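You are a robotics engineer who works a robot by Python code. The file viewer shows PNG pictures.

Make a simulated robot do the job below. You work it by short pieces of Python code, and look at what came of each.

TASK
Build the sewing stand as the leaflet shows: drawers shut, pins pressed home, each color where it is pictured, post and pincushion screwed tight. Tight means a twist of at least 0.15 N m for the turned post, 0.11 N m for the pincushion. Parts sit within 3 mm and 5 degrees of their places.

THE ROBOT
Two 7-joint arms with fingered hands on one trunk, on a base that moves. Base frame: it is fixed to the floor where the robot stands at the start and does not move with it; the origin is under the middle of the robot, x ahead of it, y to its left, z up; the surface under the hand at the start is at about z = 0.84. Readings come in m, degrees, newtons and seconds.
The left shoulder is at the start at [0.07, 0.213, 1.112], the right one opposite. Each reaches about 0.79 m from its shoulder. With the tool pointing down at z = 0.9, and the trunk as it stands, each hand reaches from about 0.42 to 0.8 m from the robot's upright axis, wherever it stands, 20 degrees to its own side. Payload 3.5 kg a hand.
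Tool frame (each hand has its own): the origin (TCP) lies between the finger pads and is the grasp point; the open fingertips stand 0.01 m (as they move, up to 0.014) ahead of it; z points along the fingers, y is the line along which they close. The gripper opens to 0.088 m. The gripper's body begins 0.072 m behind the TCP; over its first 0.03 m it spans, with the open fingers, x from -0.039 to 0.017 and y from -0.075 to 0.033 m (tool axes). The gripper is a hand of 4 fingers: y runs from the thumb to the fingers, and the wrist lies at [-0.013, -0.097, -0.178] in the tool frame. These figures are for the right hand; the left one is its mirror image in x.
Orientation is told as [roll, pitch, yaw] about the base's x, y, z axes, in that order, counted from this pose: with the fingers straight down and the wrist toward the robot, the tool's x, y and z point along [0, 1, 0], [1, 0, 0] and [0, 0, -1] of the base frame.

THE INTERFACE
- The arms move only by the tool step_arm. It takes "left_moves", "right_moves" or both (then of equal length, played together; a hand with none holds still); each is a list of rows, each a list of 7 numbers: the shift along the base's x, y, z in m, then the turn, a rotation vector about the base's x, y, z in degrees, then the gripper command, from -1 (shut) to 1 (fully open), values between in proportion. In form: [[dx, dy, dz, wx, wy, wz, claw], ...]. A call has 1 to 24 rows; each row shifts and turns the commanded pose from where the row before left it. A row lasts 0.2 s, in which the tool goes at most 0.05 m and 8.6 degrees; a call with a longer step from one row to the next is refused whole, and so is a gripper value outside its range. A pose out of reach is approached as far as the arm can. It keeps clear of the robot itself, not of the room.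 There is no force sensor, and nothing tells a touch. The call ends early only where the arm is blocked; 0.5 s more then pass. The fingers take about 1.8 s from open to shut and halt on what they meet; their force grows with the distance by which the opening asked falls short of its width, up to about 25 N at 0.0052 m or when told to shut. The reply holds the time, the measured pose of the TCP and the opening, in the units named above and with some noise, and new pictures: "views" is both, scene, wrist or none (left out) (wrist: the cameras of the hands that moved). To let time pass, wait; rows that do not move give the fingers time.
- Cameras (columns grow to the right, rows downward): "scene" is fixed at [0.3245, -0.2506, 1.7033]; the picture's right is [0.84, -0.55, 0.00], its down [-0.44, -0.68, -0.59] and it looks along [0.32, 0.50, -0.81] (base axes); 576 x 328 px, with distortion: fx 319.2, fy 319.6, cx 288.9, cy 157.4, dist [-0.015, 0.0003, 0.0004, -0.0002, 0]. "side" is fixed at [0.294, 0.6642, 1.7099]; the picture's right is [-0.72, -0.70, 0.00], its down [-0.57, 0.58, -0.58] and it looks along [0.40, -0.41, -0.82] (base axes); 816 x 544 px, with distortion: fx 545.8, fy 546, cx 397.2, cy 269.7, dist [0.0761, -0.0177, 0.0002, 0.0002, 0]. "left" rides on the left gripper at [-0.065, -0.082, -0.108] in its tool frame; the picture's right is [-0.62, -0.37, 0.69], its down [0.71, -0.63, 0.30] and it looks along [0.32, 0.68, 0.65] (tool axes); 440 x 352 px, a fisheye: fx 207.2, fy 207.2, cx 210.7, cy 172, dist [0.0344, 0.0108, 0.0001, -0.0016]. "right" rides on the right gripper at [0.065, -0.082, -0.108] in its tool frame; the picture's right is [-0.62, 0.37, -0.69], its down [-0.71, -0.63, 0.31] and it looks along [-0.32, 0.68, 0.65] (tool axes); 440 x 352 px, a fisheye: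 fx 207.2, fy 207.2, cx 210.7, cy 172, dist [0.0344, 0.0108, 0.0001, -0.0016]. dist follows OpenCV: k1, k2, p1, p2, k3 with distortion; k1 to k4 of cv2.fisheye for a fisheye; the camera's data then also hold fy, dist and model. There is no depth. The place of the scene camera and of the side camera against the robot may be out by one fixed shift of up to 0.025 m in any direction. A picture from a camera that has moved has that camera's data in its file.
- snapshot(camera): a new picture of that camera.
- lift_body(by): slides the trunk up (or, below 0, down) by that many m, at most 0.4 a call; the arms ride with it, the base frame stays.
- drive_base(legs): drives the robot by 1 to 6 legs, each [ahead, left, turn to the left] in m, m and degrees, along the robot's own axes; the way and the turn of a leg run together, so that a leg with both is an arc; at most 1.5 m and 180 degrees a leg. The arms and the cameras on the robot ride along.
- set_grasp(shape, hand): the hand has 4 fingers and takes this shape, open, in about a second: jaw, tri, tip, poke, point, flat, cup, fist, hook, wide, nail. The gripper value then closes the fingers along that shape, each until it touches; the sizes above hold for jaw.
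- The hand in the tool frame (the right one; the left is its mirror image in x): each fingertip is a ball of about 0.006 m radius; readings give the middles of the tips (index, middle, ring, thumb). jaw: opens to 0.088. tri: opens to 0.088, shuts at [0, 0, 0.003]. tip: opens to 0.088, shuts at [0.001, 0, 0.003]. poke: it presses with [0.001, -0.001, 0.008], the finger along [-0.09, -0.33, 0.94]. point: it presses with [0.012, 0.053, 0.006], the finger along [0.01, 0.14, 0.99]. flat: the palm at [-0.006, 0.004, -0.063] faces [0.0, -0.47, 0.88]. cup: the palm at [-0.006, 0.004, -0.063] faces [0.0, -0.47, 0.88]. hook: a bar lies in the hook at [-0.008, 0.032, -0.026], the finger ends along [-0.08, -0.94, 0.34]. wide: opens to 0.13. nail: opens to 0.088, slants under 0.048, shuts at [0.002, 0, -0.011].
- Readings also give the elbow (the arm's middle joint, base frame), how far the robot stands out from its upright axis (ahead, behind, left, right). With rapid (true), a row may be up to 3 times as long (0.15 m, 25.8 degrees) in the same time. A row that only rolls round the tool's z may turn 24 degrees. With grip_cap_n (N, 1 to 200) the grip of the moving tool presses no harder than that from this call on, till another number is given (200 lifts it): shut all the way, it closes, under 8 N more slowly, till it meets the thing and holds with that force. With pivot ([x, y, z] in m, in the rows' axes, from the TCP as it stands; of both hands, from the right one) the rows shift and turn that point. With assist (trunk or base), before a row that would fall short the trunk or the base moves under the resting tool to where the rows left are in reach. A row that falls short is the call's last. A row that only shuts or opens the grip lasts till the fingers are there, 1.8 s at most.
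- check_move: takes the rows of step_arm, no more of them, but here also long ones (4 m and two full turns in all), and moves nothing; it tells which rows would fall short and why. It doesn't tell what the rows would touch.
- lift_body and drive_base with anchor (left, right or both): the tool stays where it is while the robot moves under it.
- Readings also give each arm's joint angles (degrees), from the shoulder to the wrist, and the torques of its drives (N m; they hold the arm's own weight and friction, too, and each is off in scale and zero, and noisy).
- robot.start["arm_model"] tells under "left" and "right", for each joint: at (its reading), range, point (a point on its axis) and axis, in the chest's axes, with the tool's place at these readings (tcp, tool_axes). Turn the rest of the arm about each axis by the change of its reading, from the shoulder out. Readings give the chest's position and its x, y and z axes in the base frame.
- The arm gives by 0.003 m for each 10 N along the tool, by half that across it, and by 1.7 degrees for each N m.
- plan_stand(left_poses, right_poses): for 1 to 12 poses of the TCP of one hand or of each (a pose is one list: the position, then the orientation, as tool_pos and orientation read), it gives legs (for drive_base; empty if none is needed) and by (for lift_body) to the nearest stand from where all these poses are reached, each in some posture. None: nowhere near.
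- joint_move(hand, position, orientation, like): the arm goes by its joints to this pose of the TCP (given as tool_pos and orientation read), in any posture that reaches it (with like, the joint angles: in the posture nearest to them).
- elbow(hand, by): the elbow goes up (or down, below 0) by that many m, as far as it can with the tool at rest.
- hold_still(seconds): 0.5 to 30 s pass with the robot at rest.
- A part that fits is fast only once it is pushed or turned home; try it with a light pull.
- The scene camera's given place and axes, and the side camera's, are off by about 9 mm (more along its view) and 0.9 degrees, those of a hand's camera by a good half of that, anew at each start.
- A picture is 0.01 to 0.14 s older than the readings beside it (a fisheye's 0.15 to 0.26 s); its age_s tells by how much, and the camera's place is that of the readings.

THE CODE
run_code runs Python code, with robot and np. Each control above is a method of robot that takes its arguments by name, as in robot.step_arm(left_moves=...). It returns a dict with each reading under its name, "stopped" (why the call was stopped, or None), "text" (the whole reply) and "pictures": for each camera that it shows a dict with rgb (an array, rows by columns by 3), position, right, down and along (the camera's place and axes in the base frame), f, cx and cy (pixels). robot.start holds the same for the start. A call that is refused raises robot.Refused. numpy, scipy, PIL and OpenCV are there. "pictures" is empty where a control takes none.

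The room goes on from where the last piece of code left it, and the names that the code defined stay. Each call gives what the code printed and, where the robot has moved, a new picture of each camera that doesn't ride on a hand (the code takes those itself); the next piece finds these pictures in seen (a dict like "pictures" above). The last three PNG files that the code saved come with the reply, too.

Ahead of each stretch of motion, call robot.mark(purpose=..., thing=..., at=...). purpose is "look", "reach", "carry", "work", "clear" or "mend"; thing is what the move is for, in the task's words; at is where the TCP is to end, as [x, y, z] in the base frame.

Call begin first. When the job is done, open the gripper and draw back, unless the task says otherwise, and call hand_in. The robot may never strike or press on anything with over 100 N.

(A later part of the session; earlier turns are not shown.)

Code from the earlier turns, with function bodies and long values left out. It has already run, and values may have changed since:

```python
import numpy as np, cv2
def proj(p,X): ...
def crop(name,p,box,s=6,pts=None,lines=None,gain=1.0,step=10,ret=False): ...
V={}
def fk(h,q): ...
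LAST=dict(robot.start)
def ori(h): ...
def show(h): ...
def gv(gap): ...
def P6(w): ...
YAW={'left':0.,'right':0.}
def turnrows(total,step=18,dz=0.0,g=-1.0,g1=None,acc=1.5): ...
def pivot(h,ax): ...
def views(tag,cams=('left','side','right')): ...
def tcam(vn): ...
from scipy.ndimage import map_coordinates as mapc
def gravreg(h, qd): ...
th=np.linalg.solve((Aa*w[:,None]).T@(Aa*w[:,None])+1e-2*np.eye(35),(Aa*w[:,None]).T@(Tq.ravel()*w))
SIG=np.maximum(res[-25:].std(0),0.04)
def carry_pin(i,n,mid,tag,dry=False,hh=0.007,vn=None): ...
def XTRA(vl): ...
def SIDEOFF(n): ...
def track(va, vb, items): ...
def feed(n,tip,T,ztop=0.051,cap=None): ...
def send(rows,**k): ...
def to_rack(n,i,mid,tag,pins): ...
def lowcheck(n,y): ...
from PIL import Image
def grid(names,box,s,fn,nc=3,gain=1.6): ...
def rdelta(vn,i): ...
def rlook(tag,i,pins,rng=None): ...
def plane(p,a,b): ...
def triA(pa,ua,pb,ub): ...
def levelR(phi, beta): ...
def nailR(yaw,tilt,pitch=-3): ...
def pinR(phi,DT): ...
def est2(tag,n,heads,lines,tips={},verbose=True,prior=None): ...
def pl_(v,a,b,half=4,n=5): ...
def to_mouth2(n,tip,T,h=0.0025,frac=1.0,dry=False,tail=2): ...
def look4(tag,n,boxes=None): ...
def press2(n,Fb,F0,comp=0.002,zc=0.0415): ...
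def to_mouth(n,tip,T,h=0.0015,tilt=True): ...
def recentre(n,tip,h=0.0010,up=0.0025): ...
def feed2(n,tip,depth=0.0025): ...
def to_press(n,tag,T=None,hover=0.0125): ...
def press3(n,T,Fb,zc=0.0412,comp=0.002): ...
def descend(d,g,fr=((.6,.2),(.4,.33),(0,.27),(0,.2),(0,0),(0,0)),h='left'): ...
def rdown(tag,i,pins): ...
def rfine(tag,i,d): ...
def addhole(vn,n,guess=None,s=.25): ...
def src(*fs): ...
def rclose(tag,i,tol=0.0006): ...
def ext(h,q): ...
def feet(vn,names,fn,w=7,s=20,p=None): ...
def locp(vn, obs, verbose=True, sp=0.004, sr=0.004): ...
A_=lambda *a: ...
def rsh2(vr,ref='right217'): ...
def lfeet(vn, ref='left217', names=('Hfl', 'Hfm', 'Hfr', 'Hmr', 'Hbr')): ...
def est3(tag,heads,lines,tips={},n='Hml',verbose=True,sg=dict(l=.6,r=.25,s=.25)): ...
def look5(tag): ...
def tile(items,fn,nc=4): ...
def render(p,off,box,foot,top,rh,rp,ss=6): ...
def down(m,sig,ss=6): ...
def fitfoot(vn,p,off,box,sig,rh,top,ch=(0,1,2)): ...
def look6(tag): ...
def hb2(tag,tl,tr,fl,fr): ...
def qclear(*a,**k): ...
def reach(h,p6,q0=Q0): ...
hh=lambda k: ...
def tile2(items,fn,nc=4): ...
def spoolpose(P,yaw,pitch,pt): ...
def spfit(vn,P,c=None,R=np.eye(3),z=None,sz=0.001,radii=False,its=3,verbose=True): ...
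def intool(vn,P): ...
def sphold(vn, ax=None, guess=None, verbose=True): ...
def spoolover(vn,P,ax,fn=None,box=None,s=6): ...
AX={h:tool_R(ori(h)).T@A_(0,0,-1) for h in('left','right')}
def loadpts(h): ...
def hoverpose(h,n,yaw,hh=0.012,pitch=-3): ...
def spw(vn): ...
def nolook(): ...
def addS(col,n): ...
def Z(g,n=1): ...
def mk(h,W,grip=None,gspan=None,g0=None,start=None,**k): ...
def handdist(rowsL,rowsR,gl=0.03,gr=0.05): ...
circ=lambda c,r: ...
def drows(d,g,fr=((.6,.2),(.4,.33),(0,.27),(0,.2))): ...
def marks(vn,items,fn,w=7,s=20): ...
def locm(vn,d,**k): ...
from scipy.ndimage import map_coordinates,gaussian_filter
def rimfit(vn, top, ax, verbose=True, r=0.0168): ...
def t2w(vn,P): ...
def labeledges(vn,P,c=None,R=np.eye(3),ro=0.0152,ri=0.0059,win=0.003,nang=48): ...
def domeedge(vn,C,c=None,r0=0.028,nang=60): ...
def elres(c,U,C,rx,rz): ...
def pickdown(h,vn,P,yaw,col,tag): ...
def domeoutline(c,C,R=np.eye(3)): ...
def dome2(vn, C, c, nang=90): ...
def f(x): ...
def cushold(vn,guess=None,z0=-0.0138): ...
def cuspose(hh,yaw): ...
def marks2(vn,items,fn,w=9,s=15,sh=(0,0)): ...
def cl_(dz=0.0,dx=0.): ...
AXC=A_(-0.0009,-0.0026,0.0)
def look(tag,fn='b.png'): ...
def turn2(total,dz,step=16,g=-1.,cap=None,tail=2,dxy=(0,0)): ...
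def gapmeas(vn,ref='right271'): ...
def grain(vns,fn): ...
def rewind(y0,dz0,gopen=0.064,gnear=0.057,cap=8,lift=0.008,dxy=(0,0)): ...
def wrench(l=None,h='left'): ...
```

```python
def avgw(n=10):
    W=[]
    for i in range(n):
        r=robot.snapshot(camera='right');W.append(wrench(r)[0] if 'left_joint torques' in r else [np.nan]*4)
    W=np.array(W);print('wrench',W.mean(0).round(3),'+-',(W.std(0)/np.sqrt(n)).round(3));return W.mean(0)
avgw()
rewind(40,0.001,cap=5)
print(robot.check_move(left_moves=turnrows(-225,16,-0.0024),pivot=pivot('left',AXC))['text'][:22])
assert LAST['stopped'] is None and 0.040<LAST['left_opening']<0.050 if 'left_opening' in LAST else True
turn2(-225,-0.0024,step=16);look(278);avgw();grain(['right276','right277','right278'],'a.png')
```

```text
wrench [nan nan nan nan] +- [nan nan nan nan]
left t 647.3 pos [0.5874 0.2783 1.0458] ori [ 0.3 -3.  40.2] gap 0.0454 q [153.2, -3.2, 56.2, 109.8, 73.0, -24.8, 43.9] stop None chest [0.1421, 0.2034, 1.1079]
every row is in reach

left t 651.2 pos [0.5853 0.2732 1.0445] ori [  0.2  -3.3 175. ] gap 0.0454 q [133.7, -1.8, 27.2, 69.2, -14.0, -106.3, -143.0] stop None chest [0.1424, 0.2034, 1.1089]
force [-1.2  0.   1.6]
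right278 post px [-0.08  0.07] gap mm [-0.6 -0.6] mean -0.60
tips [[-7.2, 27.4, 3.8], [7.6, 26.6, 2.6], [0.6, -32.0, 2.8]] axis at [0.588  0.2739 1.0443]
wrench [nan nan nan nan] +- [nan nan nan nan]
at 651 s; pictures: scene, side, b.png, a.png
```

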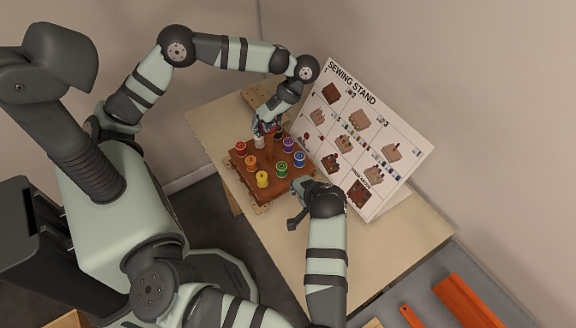

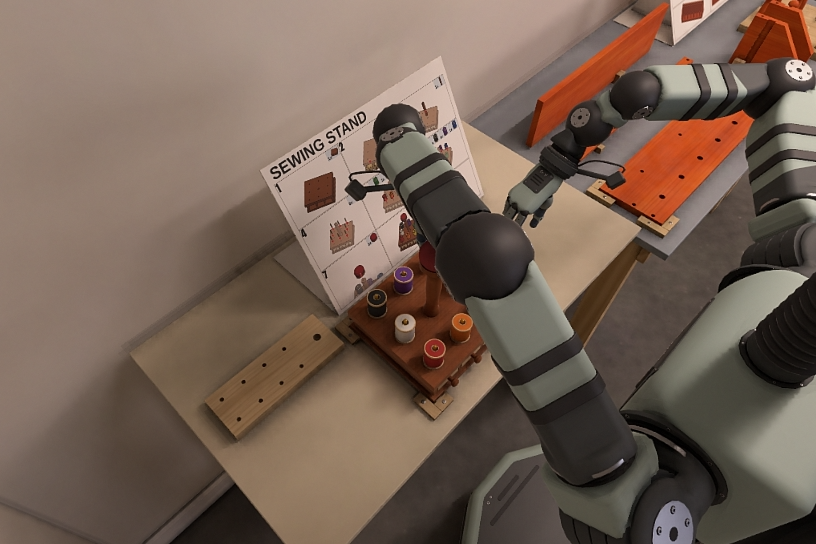

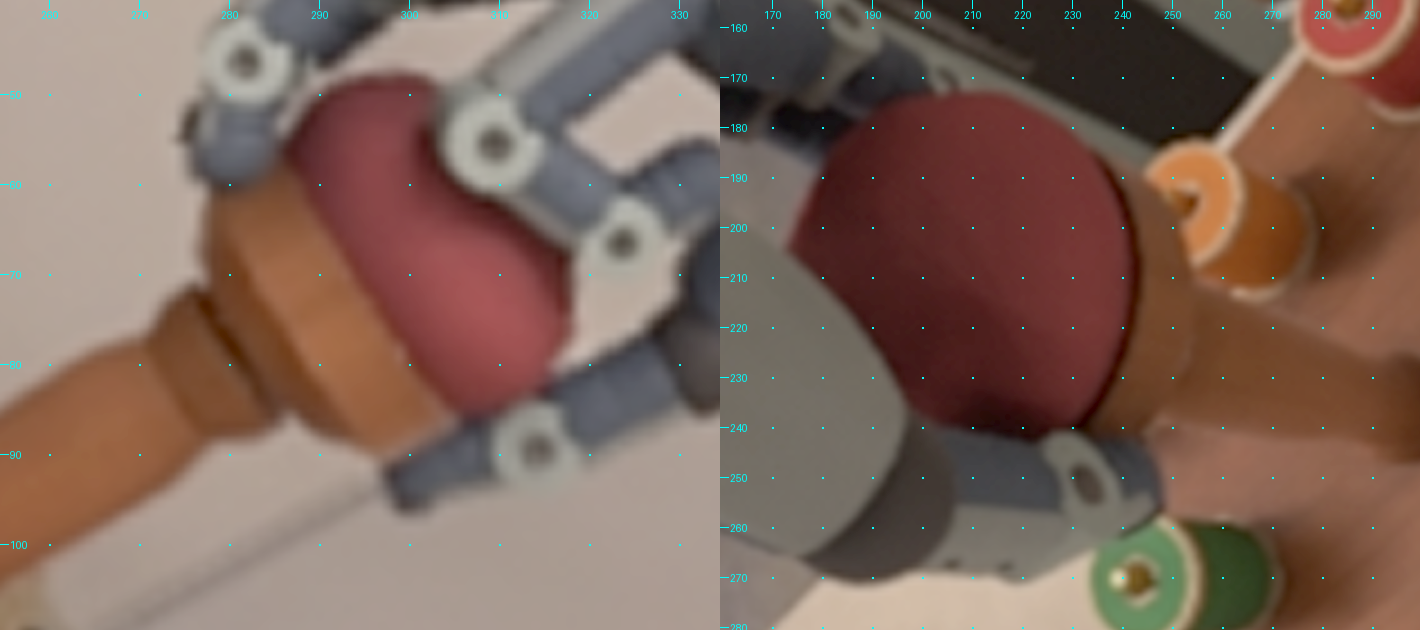

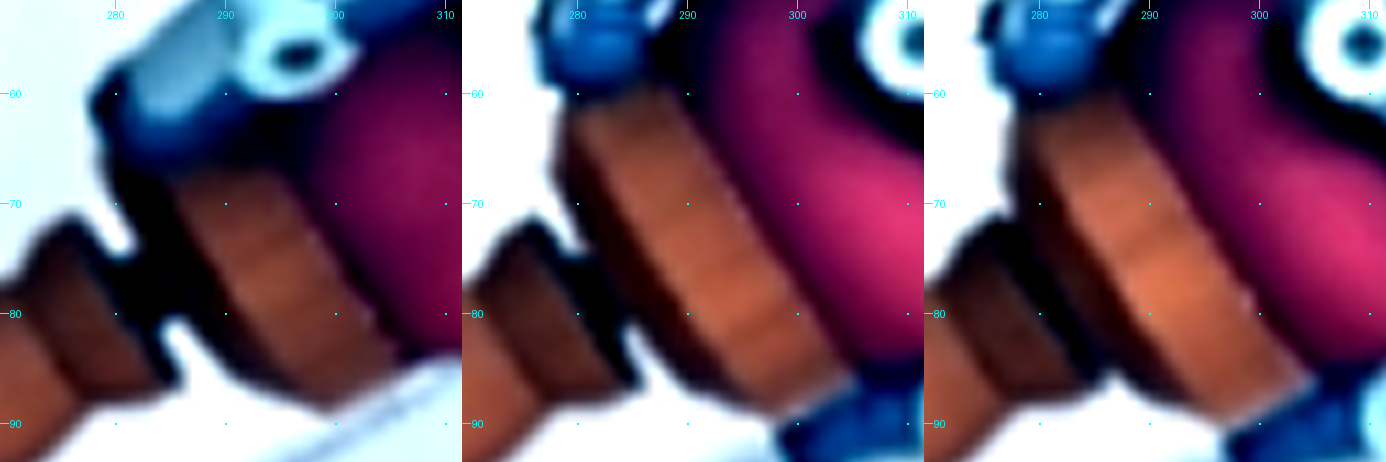

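```python
def height(vn,ref='right271',prof=False):
    A=cv2.cvtColor(V[ref]['rgb'],cv2.COLOR_RGB2GRAY).astype(np.float32);B=cv2.cvtColor(V[vn]['rgb'],cv2.COLOR_RGB2GRAY).astype(np.float32)
    x0,y0,x1,y1=250,70,275,104;M=np.eye(2,3,dtype=np.float32);M[:,2]=x0,y0
    cc,M=cv2.findTransformECC(A[y0:y1,x0:x1],B,M,cv2.MOTION_TRANSLATION,(3,60,1e-5),None,1);o=M[:,2]-[x0,y0]
    c0=A_(280.8,78.65)+o;e=A_(0.852,-0.523);n=A_(0.523,0.852);im=V[vn]['rgb'].astype(float);s=np.arange(-8,30,0.1)
    P=c0+np.arange(-4,4.1,0.5)[:,None,None]*n+s[None,:,None]*e;v=np.stack([mapc(im[...,k],[P[...,1],P[...,0]],order=1) for k in range(3)],-1).mean(0)
    f=v[:,2]/v[:,1];m=s>6;i=np.argmax(m&(f>0.82));hh=np.interp(0.82,f[i-3:i+2],s[i-3:i+2])*1.36
    print(vn,'border %.2f mm'%hh,'post',o.round(2))
    if prof: print('   R along axis',v[20:140:5,0].round(0).astype(int).tolist())
    return hh
for k in (271,273,274,275,276,277,278): height('right%d'%k,prof=k>=275)
print(wrench())
```

```text
right271 border 28.97 mm post [0. 0.]
right273 border 27.06 mm post [0.02 0.06]
right274 border 27.99 mm post [-0.3  -0.09]
right275 border 25.88 mm post [-0.02  0.35]
   R along axis [81, 82, 83, 83, 84, 84, 84, 84, 81, 74, 64, 52, 40, 33, 31, 34, 39, 45, 51, 55, 59, 60, 62, 62]
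right276 border 26.06 mm post [-0.04 -0.  ]
   R along axis [78, 79, 79, 80, 80, 80, 80, 79, 77, 71, 62, 51, 40, 33, 31, 34, 40, 46, 51, 53, 55, 56, 57, 58]
right277 border 24.15 mm post [-0.04  0.13]
   R along axis [80, 81, 81, 82, 82, 82, 82, 82, 79, 72, 61, 49, 38, 33, 35, 43, 53, 61, 64, 66, 66, 67, 68, 70]
right278 border 22.74 mm post [-0.04  0.07]
   R along axis [78, 79, 79, 78, 78, 78, 78, 77, 73, 67, 58, 50, 46, 49, 56, 63, 68, 71, 72, 72, 73, 74, 78, 86]
(array([-1.06,  0.25,  1.63, -0.05]), array([0.55, 0.42, 0.57, 0.05]), array([-0.81, -0.71, -0.24, -0.35,  0.15,  0.24, -0.  ]))
at 651 s; pictures: none, as the robot has not moved
```

```python
rewind(40,0.001,cap=5)
assert LAST['stopped'] is None
views(279,('right',));height('right279')
turn2(-225,-0.002,step=15);look(280);height('right280',prof=True);print(wrench());grain(['right278','right279','right280'],'a.png')
```

```text
left t 657.1 pos [0.5886 0.276  1.0438] ori [ 0.3 -2.9 39.7] gap 0.0493 q [153.7, -3.7, 55.2, 110.0, 71.2, -24.9, 44.4] stop None chest [0.1413, 0.2027, 1.108]
right279 border 23.03 mm post [-0.21  0.19]
left t 661.2 pos [0.5853 0.2738 1.0418] ori [  0.2  -3.5 174.8] gap 0.0462 q [133.4, -1.6, 27.3, 69.3, -15.2, -106.2, -142.0] stop None chest [0.1426, 0.2037, 1.1099]
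force [ 3.5  0.6 -1. ]
right280 post px [-0.43 -0.28] gap mm [-0.54 -0.57] mean -0.55
tips [[-6.6, 29.2, 4.0], [8.2, 26.6, 3.0], [-1.3, -30.5, 3.2]] axis at [0.588  0.2745 1.0416]
right280 border 21.26 mm post [-0.33 -0.34]
   R along axis [71, 71, 71, 71, 71, 71, 70, 69, 67, 64, 62, 60, 60, 60, 61, 61, 62, 63, 63, 66, 71, 80, 90, 100]
(array([ 3.58,  0.69, -1.01, -0.04]), array([0.56, 0.41, 0.57, 0.05]), array([-0.12, -1.13,  0.59,  0.38,  0.11, -0.5 ,  0.03]))
at 661 s; pictures: scene, side, b.png, a.png
```

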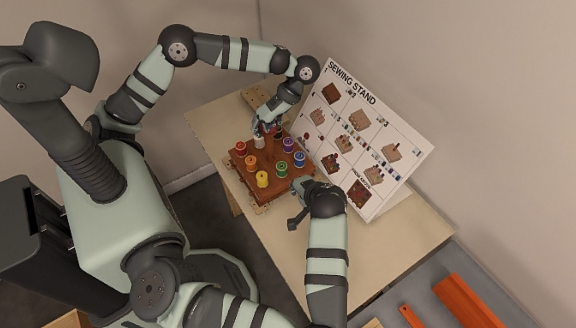

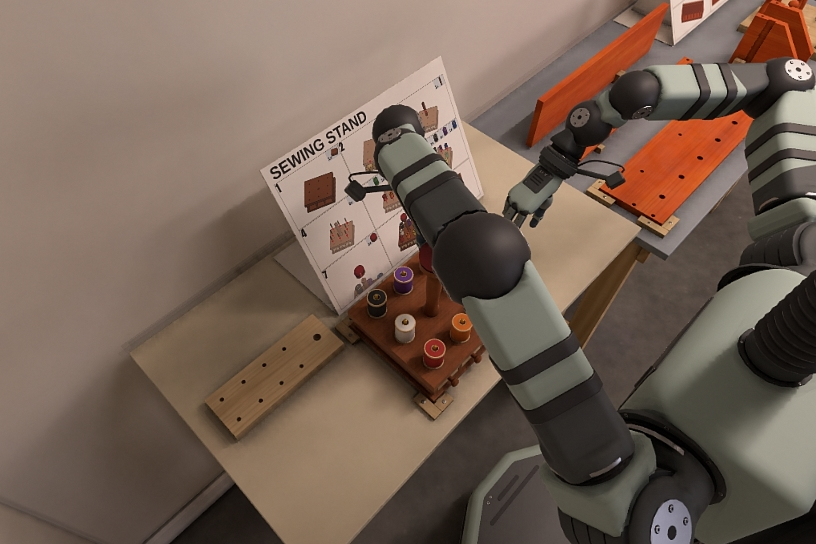

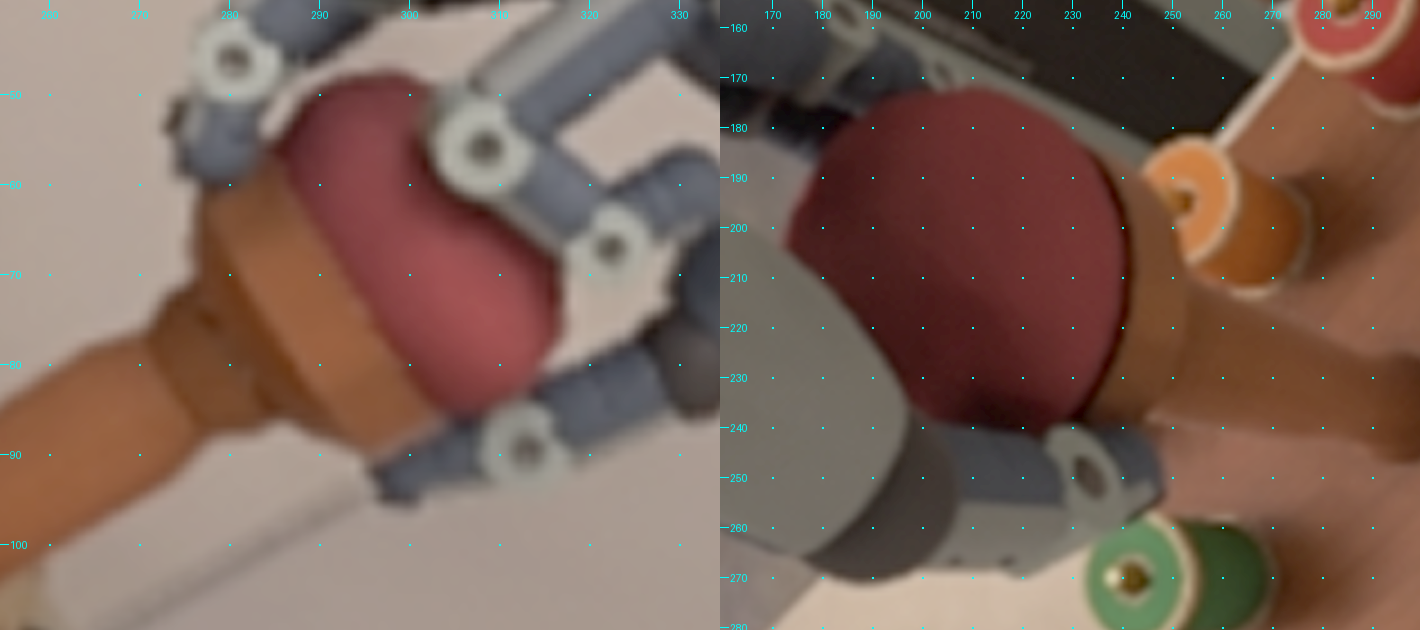

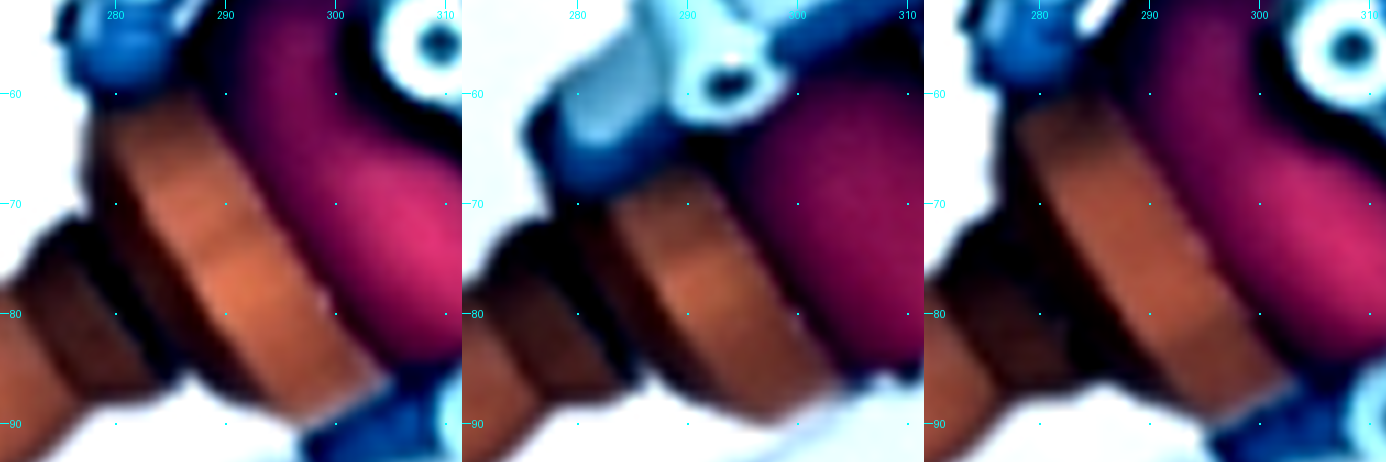

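```python
rewind(30,0.0015,cap=10,gopen=0.066)
assert LAST['stopped'] is None
views(281,('right','left'));height('right281');print(wrench()[0],(np.array(LAST['left_fingertips'])*1000).round(1).tolist())
def twist(deg,dz=-0.0002):
    turn2(deg,dz,step=10,tail=2);w=wrench()[0];print('   wrench',w,'yaw lag %.2f'%(((ori('left')[2]-YAW['left'])+180)%360-180),'tips',(np.array(LAST['left_fingertips'])[[0,1,3]]*1000).round(1).tolist());return w
w=twist(-35,-0.0008)
look(282);height('right282',prof=True);grain(['right280','right281','right282'],'a.png')
```

```text
left t 667.5 pos [0.5892 0.2754 1.0443] ori [ 0.2 -3.  30.2] gap 0.0465 q [153.8, 1.3, 56.8, 114.7, 68.8, -18.6, 38.7] stop None chest [0.142, 0.2034, 1.1083]
right281 border 21.95 mm post [-0.61  0.05]
[ 0.65  0.16 -0.29  0.01] [[-7.0, 25.4, 2.8], [8.3, 25.9, 3.7], [21.1, -5.6, -47.9], [0.2, -34.7, 2.4]]
left t 669.0 pos [0.5901 0.2756 1.0449] ori [ 0.4 -3.1 -4.8] gap 0.045 q [153.7, 18.9, 55.7, 124.6, 53.7, -4.1, 6.7] stop None chest [0.1417, 0.2036, 1.1081]
   wrench [ 0.16 -0.06  1.05 -0.05] yaw lag 0.20 tips [[-6.9, 24.4, 2.7], [7.9, 25.0, 2.3], [0.1, -33.3, 3.4]]
force [ 0.  -0.1  1.1]
right282 post px [-0.74  0.35] gap mm [-0.58 -0.64] mean -0.61
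tips [[-6.9, 24.4, 2.7], [7.9, 25.0, 2.3], [0.1, -33.3, 3.4]] axis at [0.5874 0.2749 1.0448]
right282 border 21.18 mm post [-0.53  0.22]
   R along axis [73, 73, 74, 74, 73, 73, 72, 71, 69, 67, 64, 62, 62, 64, 66, 67, 68, 68, 68, 69, 72, 79, 89, 98]
at 669 s; pictures: scene, side, b.png, a.png
```

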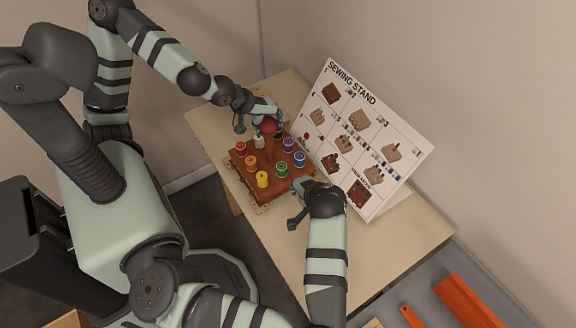

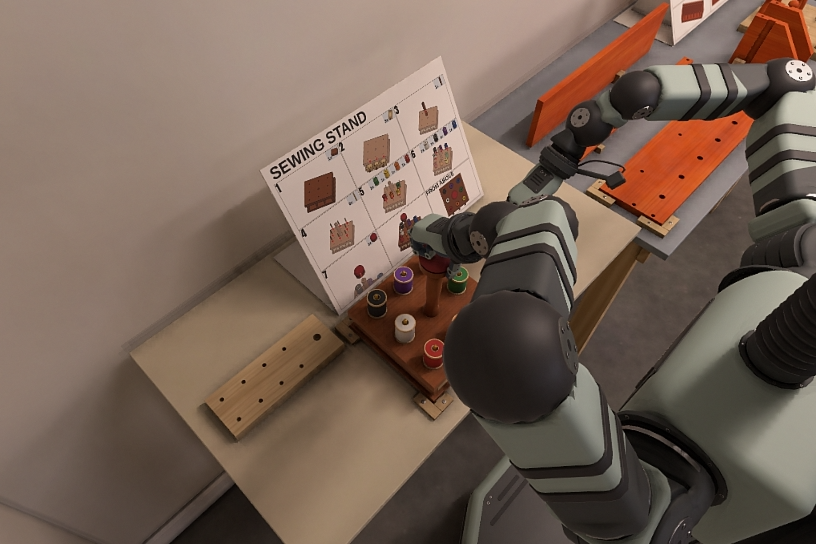

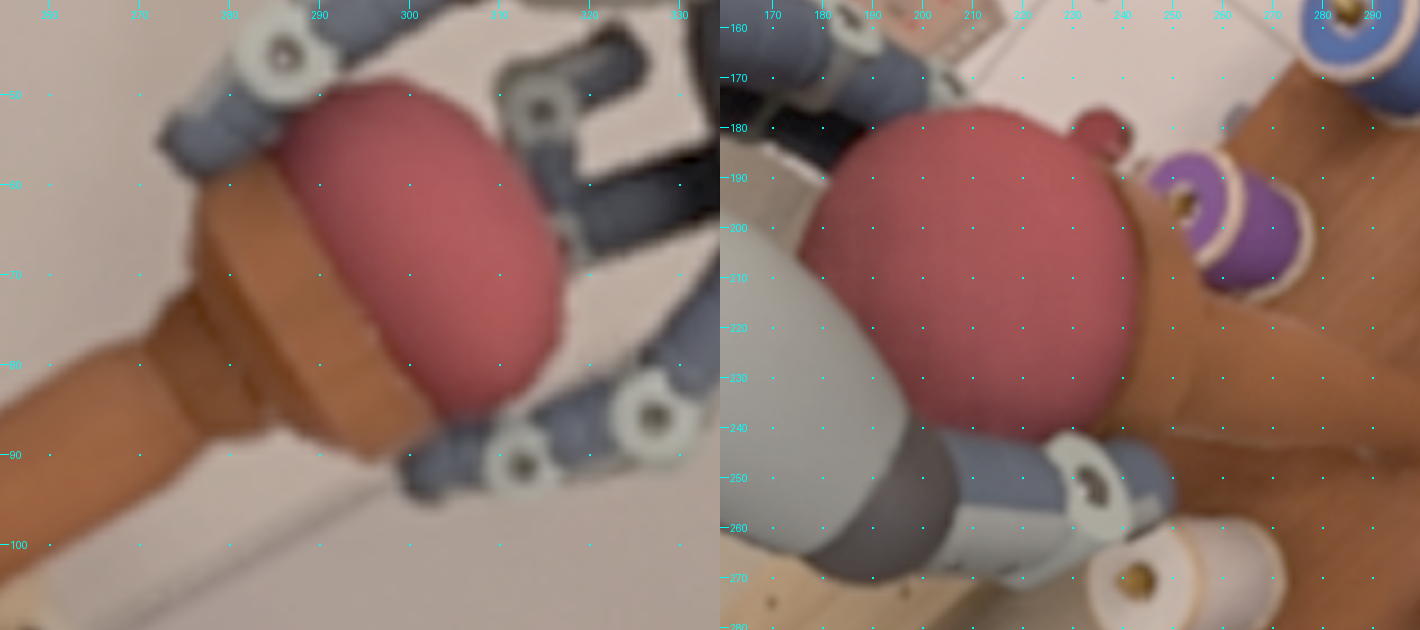

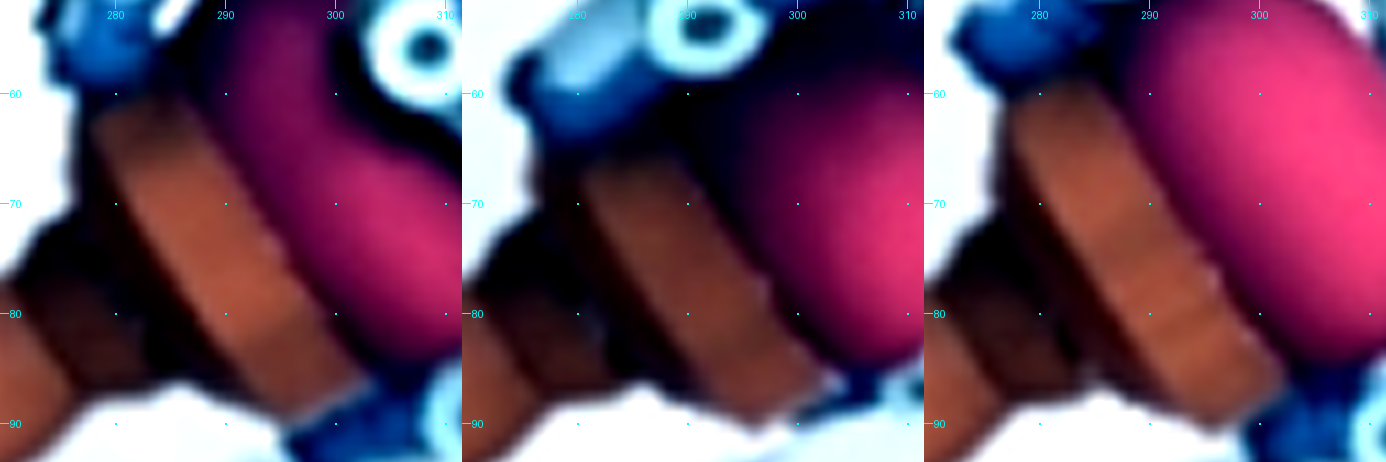

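```python
tag=283;got=[]
for i in range(6):
    w=twist(-20,-0.0002);views(tag,('right','left'));height('right%d'%tag);got.append('right%d'%tag);tag+=1
    T=np.array(LAST['left_fingertips']);give=(T[0,0]+T[1,0])/2-T[3,0]
    print('   give %.1f'%(give*1000))
    if w[3]>0.09 or abs(give)>0.0035 or LAST['stopped'] or np.linalg.norm(w[:3])>7: break
grain((['right282']+got)[-3:],'a.png');print(tag)
crop('b.png',V['left%d'%(tag-1)],(160,155,300,281),5,gain=1.6)
```

```text
left t 670.3 pos [0.5909 0.2746 1.044 ] ori [  0.4  -3.  -24.7] gap 0.045 q [151.7, 29.1, 53.7, 125.2, 43.5, -3.7, -17.9] stop None chest [0.1419, 0.2036, 1.1081]
   wrench [ 1.26 -1.19  1.63 -0.03] yaw lag 0.30 tips [[-6.9, 24.4, 2.7], [7.9, 25.0, 2.3], [0.1, -33.3, 3.4]]
right283 border 21.18 mm post [-0.55 -0.05]
   give 0.4
left t 671.6 pos [0.5897 0.2726 1.0417] ori [  0.1  -3.1 -45.1] gap 0.045 q [148.4, 36.3, 51.7, 121.7, 33.8, -11.5, -42.5] stop None chest [0.1415, 0.2036, 1.1074]
   wrench [ 1.77 -4.25  0.33 -0.02] yaw lag -0.10 tips [[-6.9, 25.1, 2.8], [7.9, 25.0, 2.3], [0.1, -33.3, 3.4]]
right284 border 20.78 mm post [-0.41  0.09]
   give 0.4
left t 672.9 pos [0.5903 0.2718 1.0433] ori [  0.4  -3.2 -64.7] gap 0.0442 q [143.9, 38.9, 51.7, 115.3, 27.9, -24.2, -63.5] stop None chest [0.1416, 0.204, 1.107]
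   wrench [-1.37 -1.26  1.74 -0.03] yaw lag 0.30 tips [[-6.9, 25.1, 2.8], [5.6, 25.0, 4.2], [0.1, -33.3, 3.4]]
right285 border 20.58 mm post [-0.3  0.4]
   give -0.8
left t 674.2 pos [0.588  0.2718 1.043 ] ori [  0.2  -3.1 -84.7] gap 0.0443 q [140.6, 36.6, 50.0, 107.0, 22.3, -40.1, -80.6] stop None chest [0.1419, 0.204, 1.107]
   wrench [-1.09 -1.03  1.57 -0.  ] yaw lag 0.30 tips [[-6.9, 25.1, 2.8], [6.8, 24.9, 4.4], [0.1, -33.3, 3.4]]
right286 border 18.44 mm post [-0.25  0.36]
   give -0.2
left t 675.5 pos [0.5869 0.2724 1.0431] ori [   0.2   -3.1 -104.7] gap 0.0443 q [137.8, 31.0, 47.4, 97.5, 17.5, -56.8, -95.9] stop None chest [0.1415, 0.2036, 1.107]
   wrench [-2.42 -2.19  3.41  0.03] yaw lag 0.30 tips [[-6.9, 25.1, 2.8], [6.8, 24.9, 4.4], [-1.3, -33.3, 2.9]]
right287 border 10.64 mm post [-0.54  0.77]
   give 1.2
left t 676.8 pos [0.5868 0.2732 1.0435] ori [  -0.1   -3.1 -124.7] gap 0.0443 q [135.9, 23.1, 43.5, 88.4, 12.0, -72.7, -109.2] stop None chest [0.1419, 0.2041, 1.107]
   wrench [-1.44  0.1   1.97 -0.04] yaw lag 0.30 tips [[-6.9, 25.1, 2.8], [6.8, 24.9, 4.4], [0.1, -33.6, 3.3]]
right288 border 9.34 mm post [-0.37  0.52]
   give -0.2
289
at 677 s; pictures: scene, side, a.png, b.png
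```

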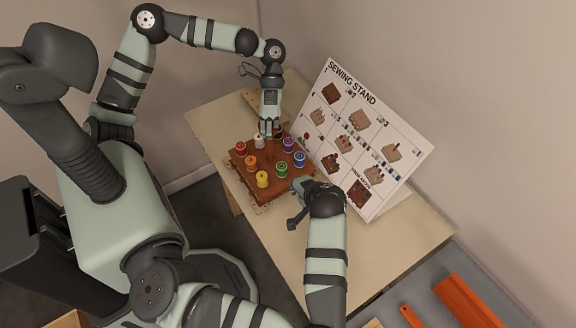

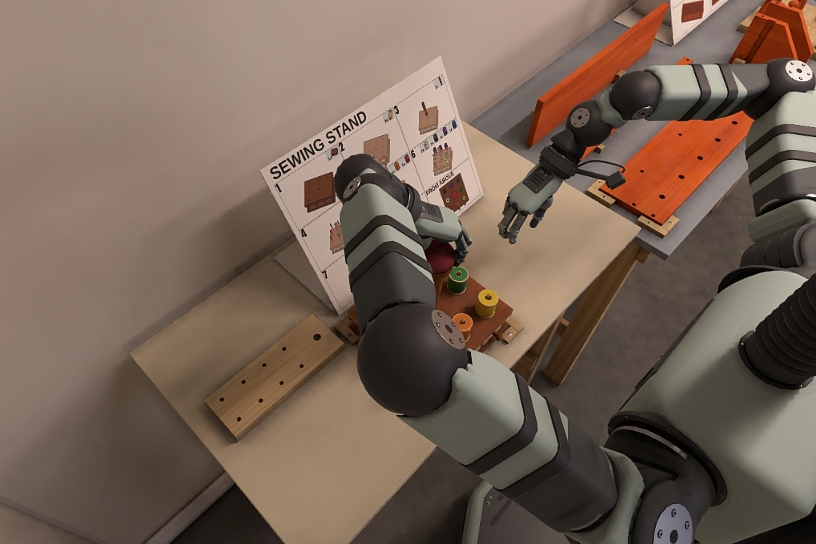

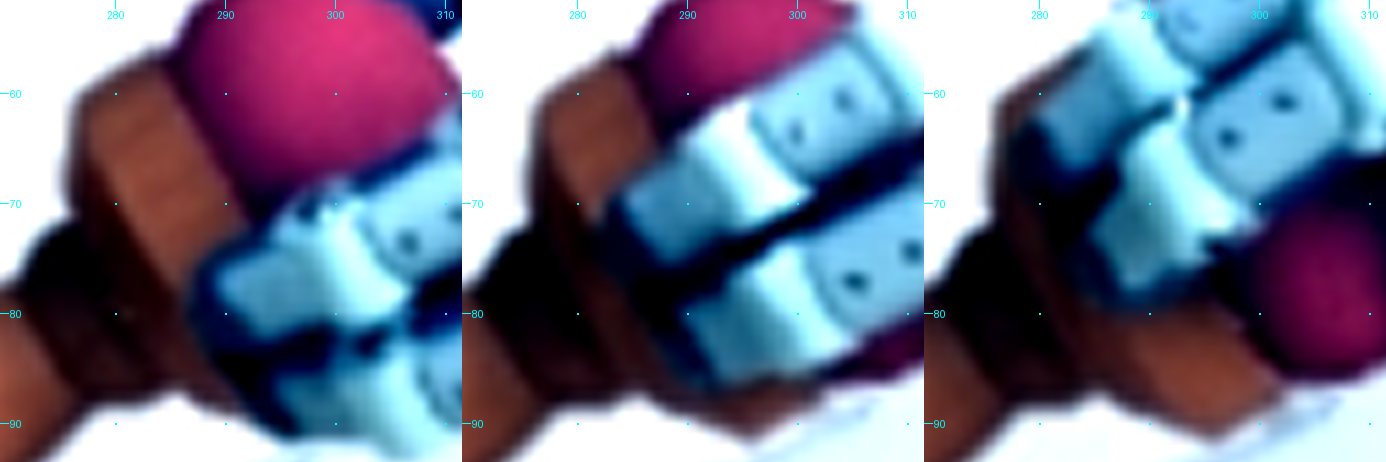

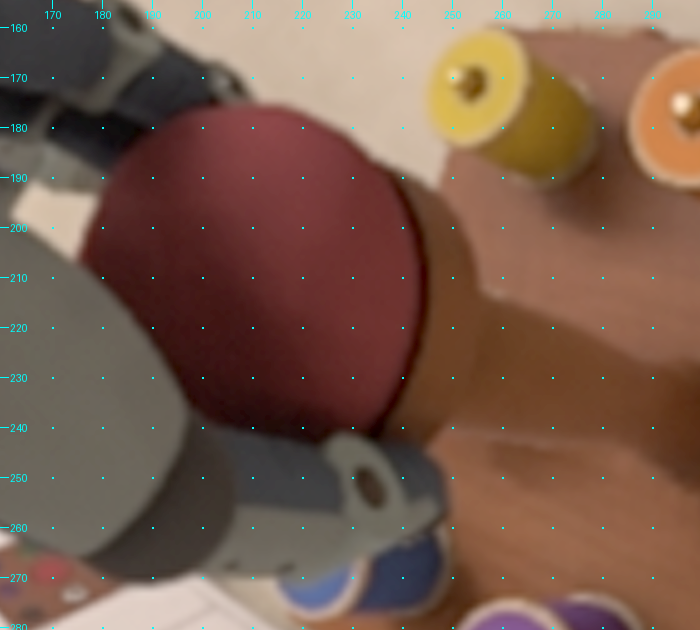

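```python
def unwrap(vn):
    tc=tcam(vn);an=np.radians(np.arange(160,300,0.5));C=A_(-0.0005,-0.003,0);im=V[vn]['rgb'].astype(float)
    zs=np.arange(-0.002,0.0095,0.0003);P=np.array([[C+AX['left']*z+0.025*A_(np.cos(t),np.sin(t),0) for t in an] for z in zs]);U=proj(tc,P.reshape(-1,3))
    g=mapc(im[...,0],[U[:,1],U[:,0]],order=3).reshape(len(zs),len(an));return g
rows_=[]
for k in range(281,289):
    g=unwrap('left%d'%k);g=g/gaussian_filter(g,(6,25));rows_.append(np.clip((g-1)*1200+128,0,255));rows_.append(np.zeros((2,g.shape[1])))
Image.fromarray(np.vstack(rows_).astype(np.uint8)).resize((1120,984),Image.BICUBIC).save('a.png')
def corner(vn,side,ref):
    A=cv2.cvtColor(V[ref]['rgb'],cv2.COLOR_RGB2GRAY).astype(np.float32);B=cv2.cvtColor(V[vn]['rgb'],cv2.COLOR_RGB2GRAY).astype(np.float32);o=[]
    for x0,y0,x1,y1 in((250,70,275,104),(271,61,279,70) if side<0 else (286,87,297,95)):
        M=np.eye(2,3,dtype=np.float32);M[:,2]=x0,y0
        cc,M=cv2.findTransformECC(A[y0:y1,x0:x1],B,M,cv2.MOTION_TRANSLATION,(3,60,1e-5),None,1);o.append(M[:,2]-[x0,y0])
    return o[1]-o[0]
ims=[crop('x.png',V['right%d'%k],(265,52,307,98),8,gain=1.7,ret=True) for k in(280,282,283,284,285,286,287,288)]
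O=Image.new('RGB',(336*4,368*2))
for i,im in enumerate(ims):O.paste(im,(336*(i%4),368*(i//4)))
O.save('b.png')
```

```text
at 677 s; pictures: a.png, b.png
```

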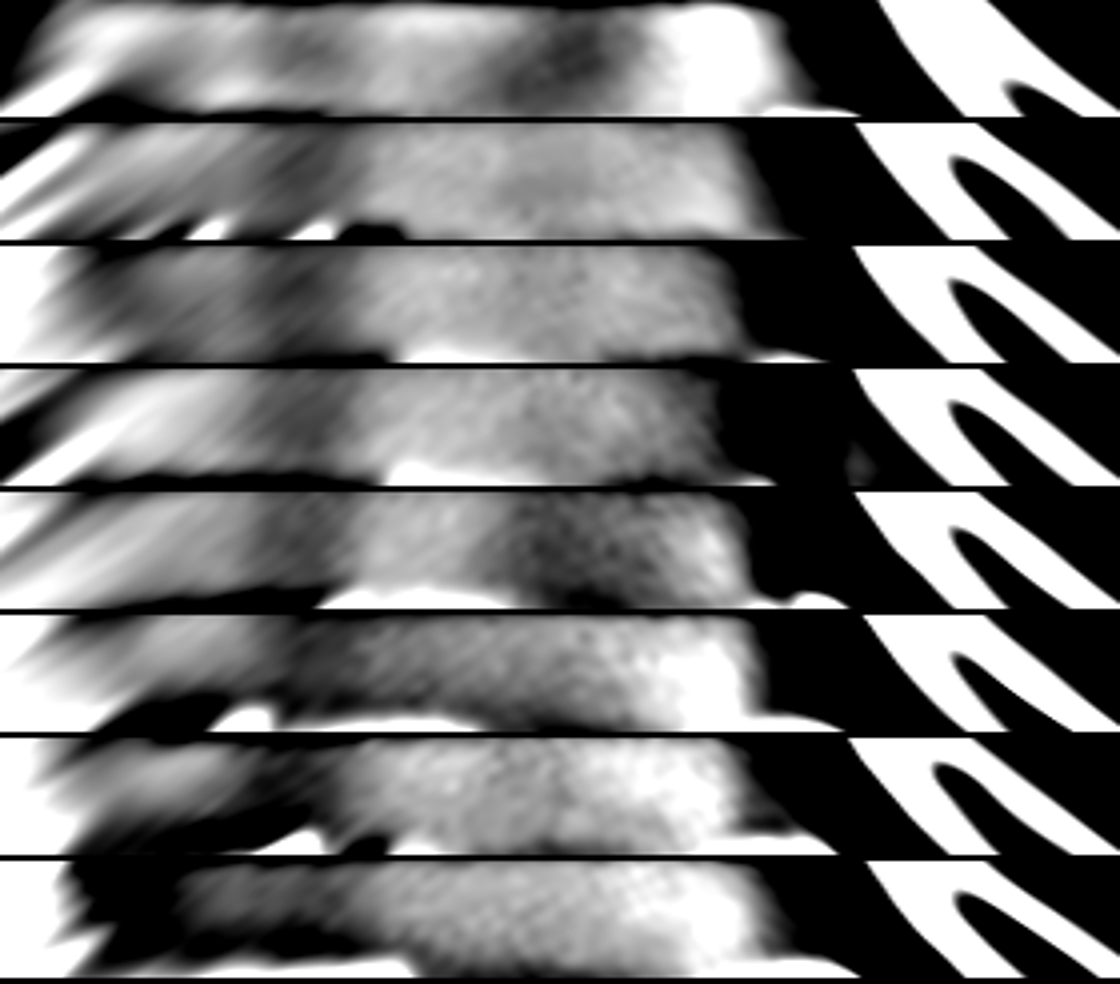

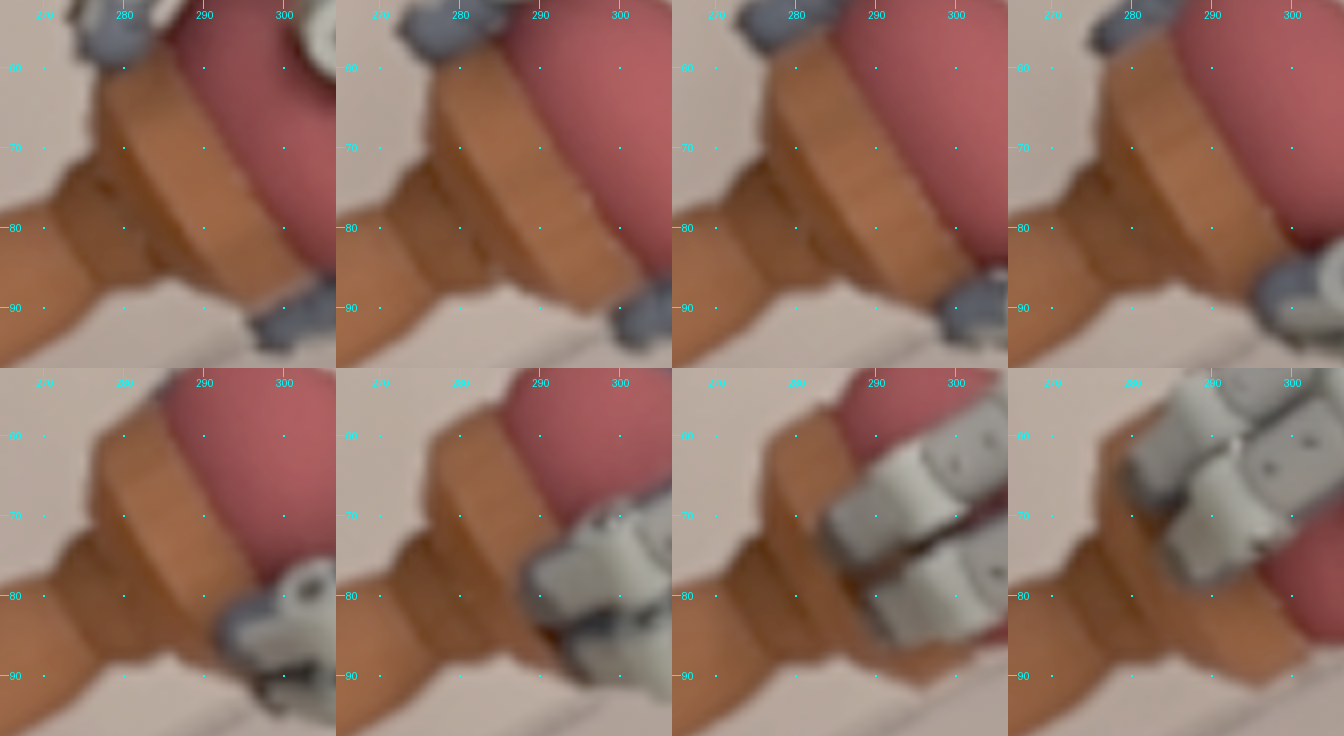

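```python
def bands(ks,fn='a.png'):
    rows_=[]
    for k in ks:
        g=unwrap('left%d'%k);g=g/gaussian_filter(g,(6,25));rows_.append(np.clip((g-1)*900+110,0,255));rows_.append(np.zeros((2,g.shape[1])))
    Image.fromarray(np.vstack(rows_).astype(np.uint8)).resize((1120,123*len(ks)),Image.BICUBIC).save(fn)
got=[]
for i in range(3):
    w=twist(-20,-0.0001);views(tag,('right','left'));height('right%d'%tag);got.append('right%d'%tag);tag+=1
    T=np.array(LAST['left_fingertips']);give=(T[0,0]+T[1,0])/2-T[3,0]
    print('   give %.1f'%(give*1000))
    if w[3]>0.09 or abs(give)>0.0035 or LAST['stopped'] or np.linalg.norm(w[:3])>7: break
grain((['right288']+got)[-3:],'b.png');print(tag);bands(range(287,tag))
```

```text
left t 678.1 pos [0.5858 0.2733 1.0429] ori [   0.3   -3.1 -144.7] gap 0.0443 q [134.6, 14.6, 38.2, 80.3, 4.2, -86.6, -121.3] stop None chest [0.1416, 0.2038, 1.107]
   wrench [-2.28 -0.7   3.34  0.01] yaw lag 0.30 tips [[-6.9, 25.1, 2.8], [6.8, 24.9, 4.4], [0.1, -33.6, 3.3]]
right289 border 19.74 mm post [-0.06  0.23]
   give -0.2
left t 679.4 pos [0.5857 0.2733 1.0432] ori [  -0.1   -3.2 -164.9] gap 0.0443 q [133.3, 6.1, 32.9, 73.2, -5.6, -98.5, -131.0] stop None chest [0.1418, 0.2036, 1.107]
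   wrench [-3.17 -1.51  2.    0.21] yaw lag 0.10 tips [[-6.7, 26.1, 3.8], [6.8, 24.9, 4.4], [-2.2, -33.0, 2.5]]
right290 border 19.59 mm post [-0.13  0.35]
   give 2.2
291
at 679 s; pictures: scene, side, b.png, a.png
```

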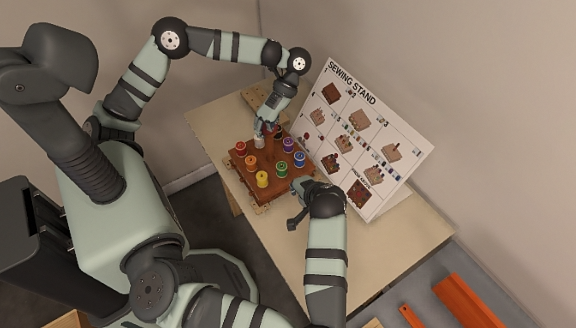

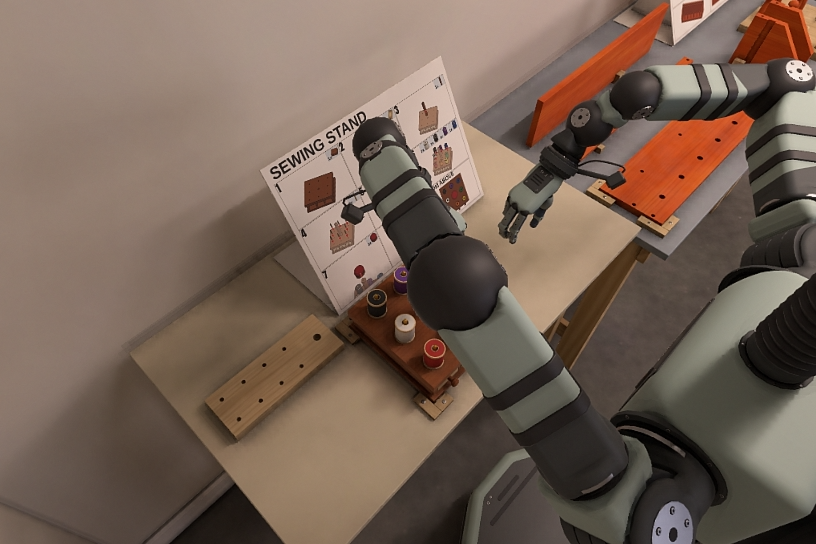

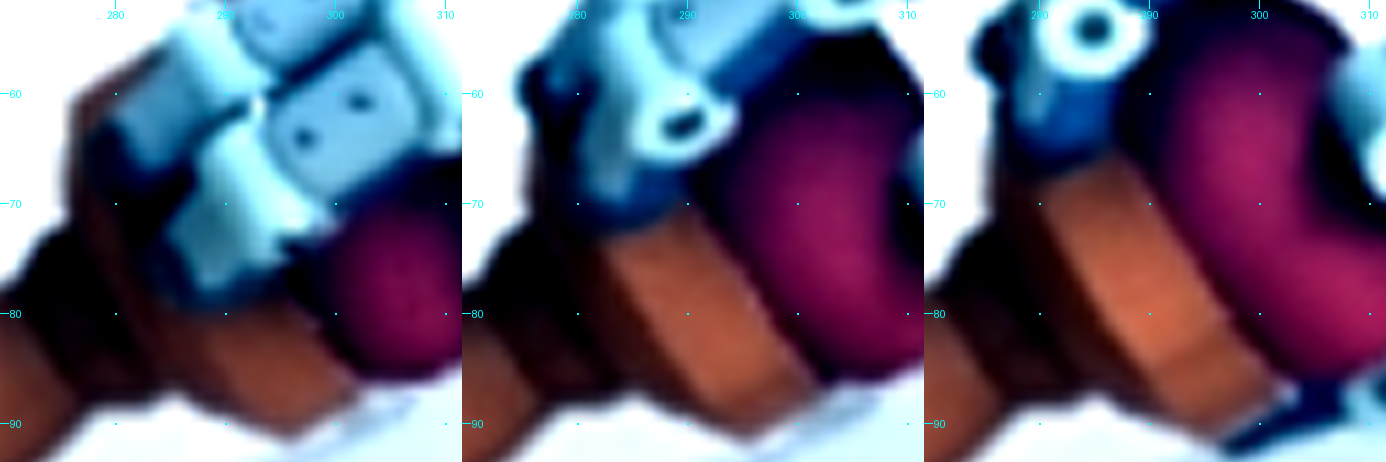

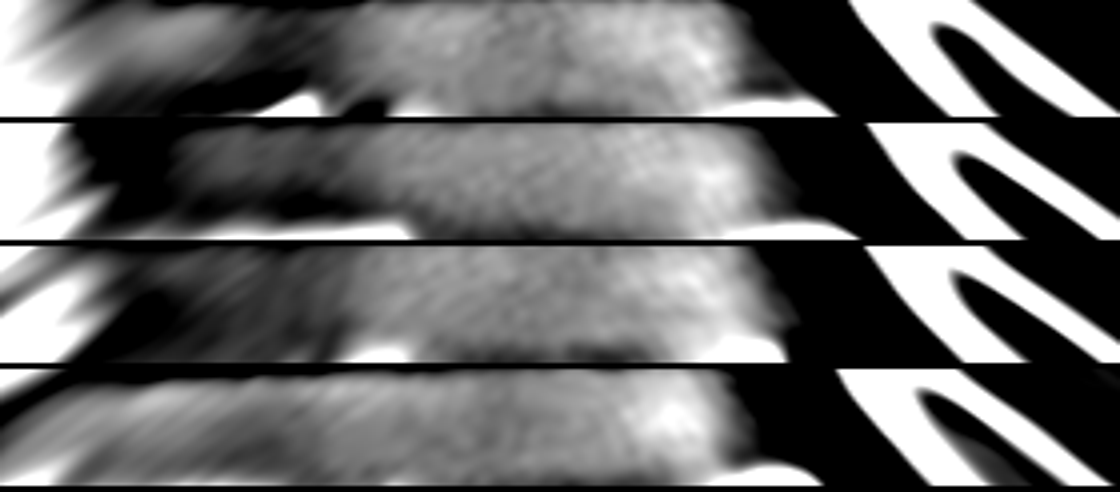

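```python
w=twist(-4,0.0);views(291,('right','left'));height('right291')
T=np.array(LAST['left_fingertips']);print('give %.1f'%(((T[0,0]+T[1,0])/2-T[3,0])*1000),wrench())
grain(['right289','right290','right291'],'b.png');bands([289,290,291])
```

```text
left t 680.6 pos [0.5853 0.273  1.0426] ori [   0.1   -3.  -168.7] gap 0.0441 q [133.8, 4.2, 31.8, 72.7, -3.8, -99.8, -136.6] stop None chest [0.142, 0.2031, 1.1072]
   wrench [-2.   -2.39  1.62  0.19] yaw lag 0.30 tips [[-6.7, 26.1, 3.8], [7.1, 25.0, 2.8], [0.5, -33.0, 3.1]]
right291 border 19.70 mm post [-0.21  0.25]
give -0.3 (array([-2.  , -2.39,  1.62,  0.19]), array([0.5 , 0.44, 0.55, 0.05]), array([ 0.14,  0.1 , -1.04,  0.05,  0.14,  0.12, -0.16]))
at 681 s; pictures: scene, side, b.png, a.png
```

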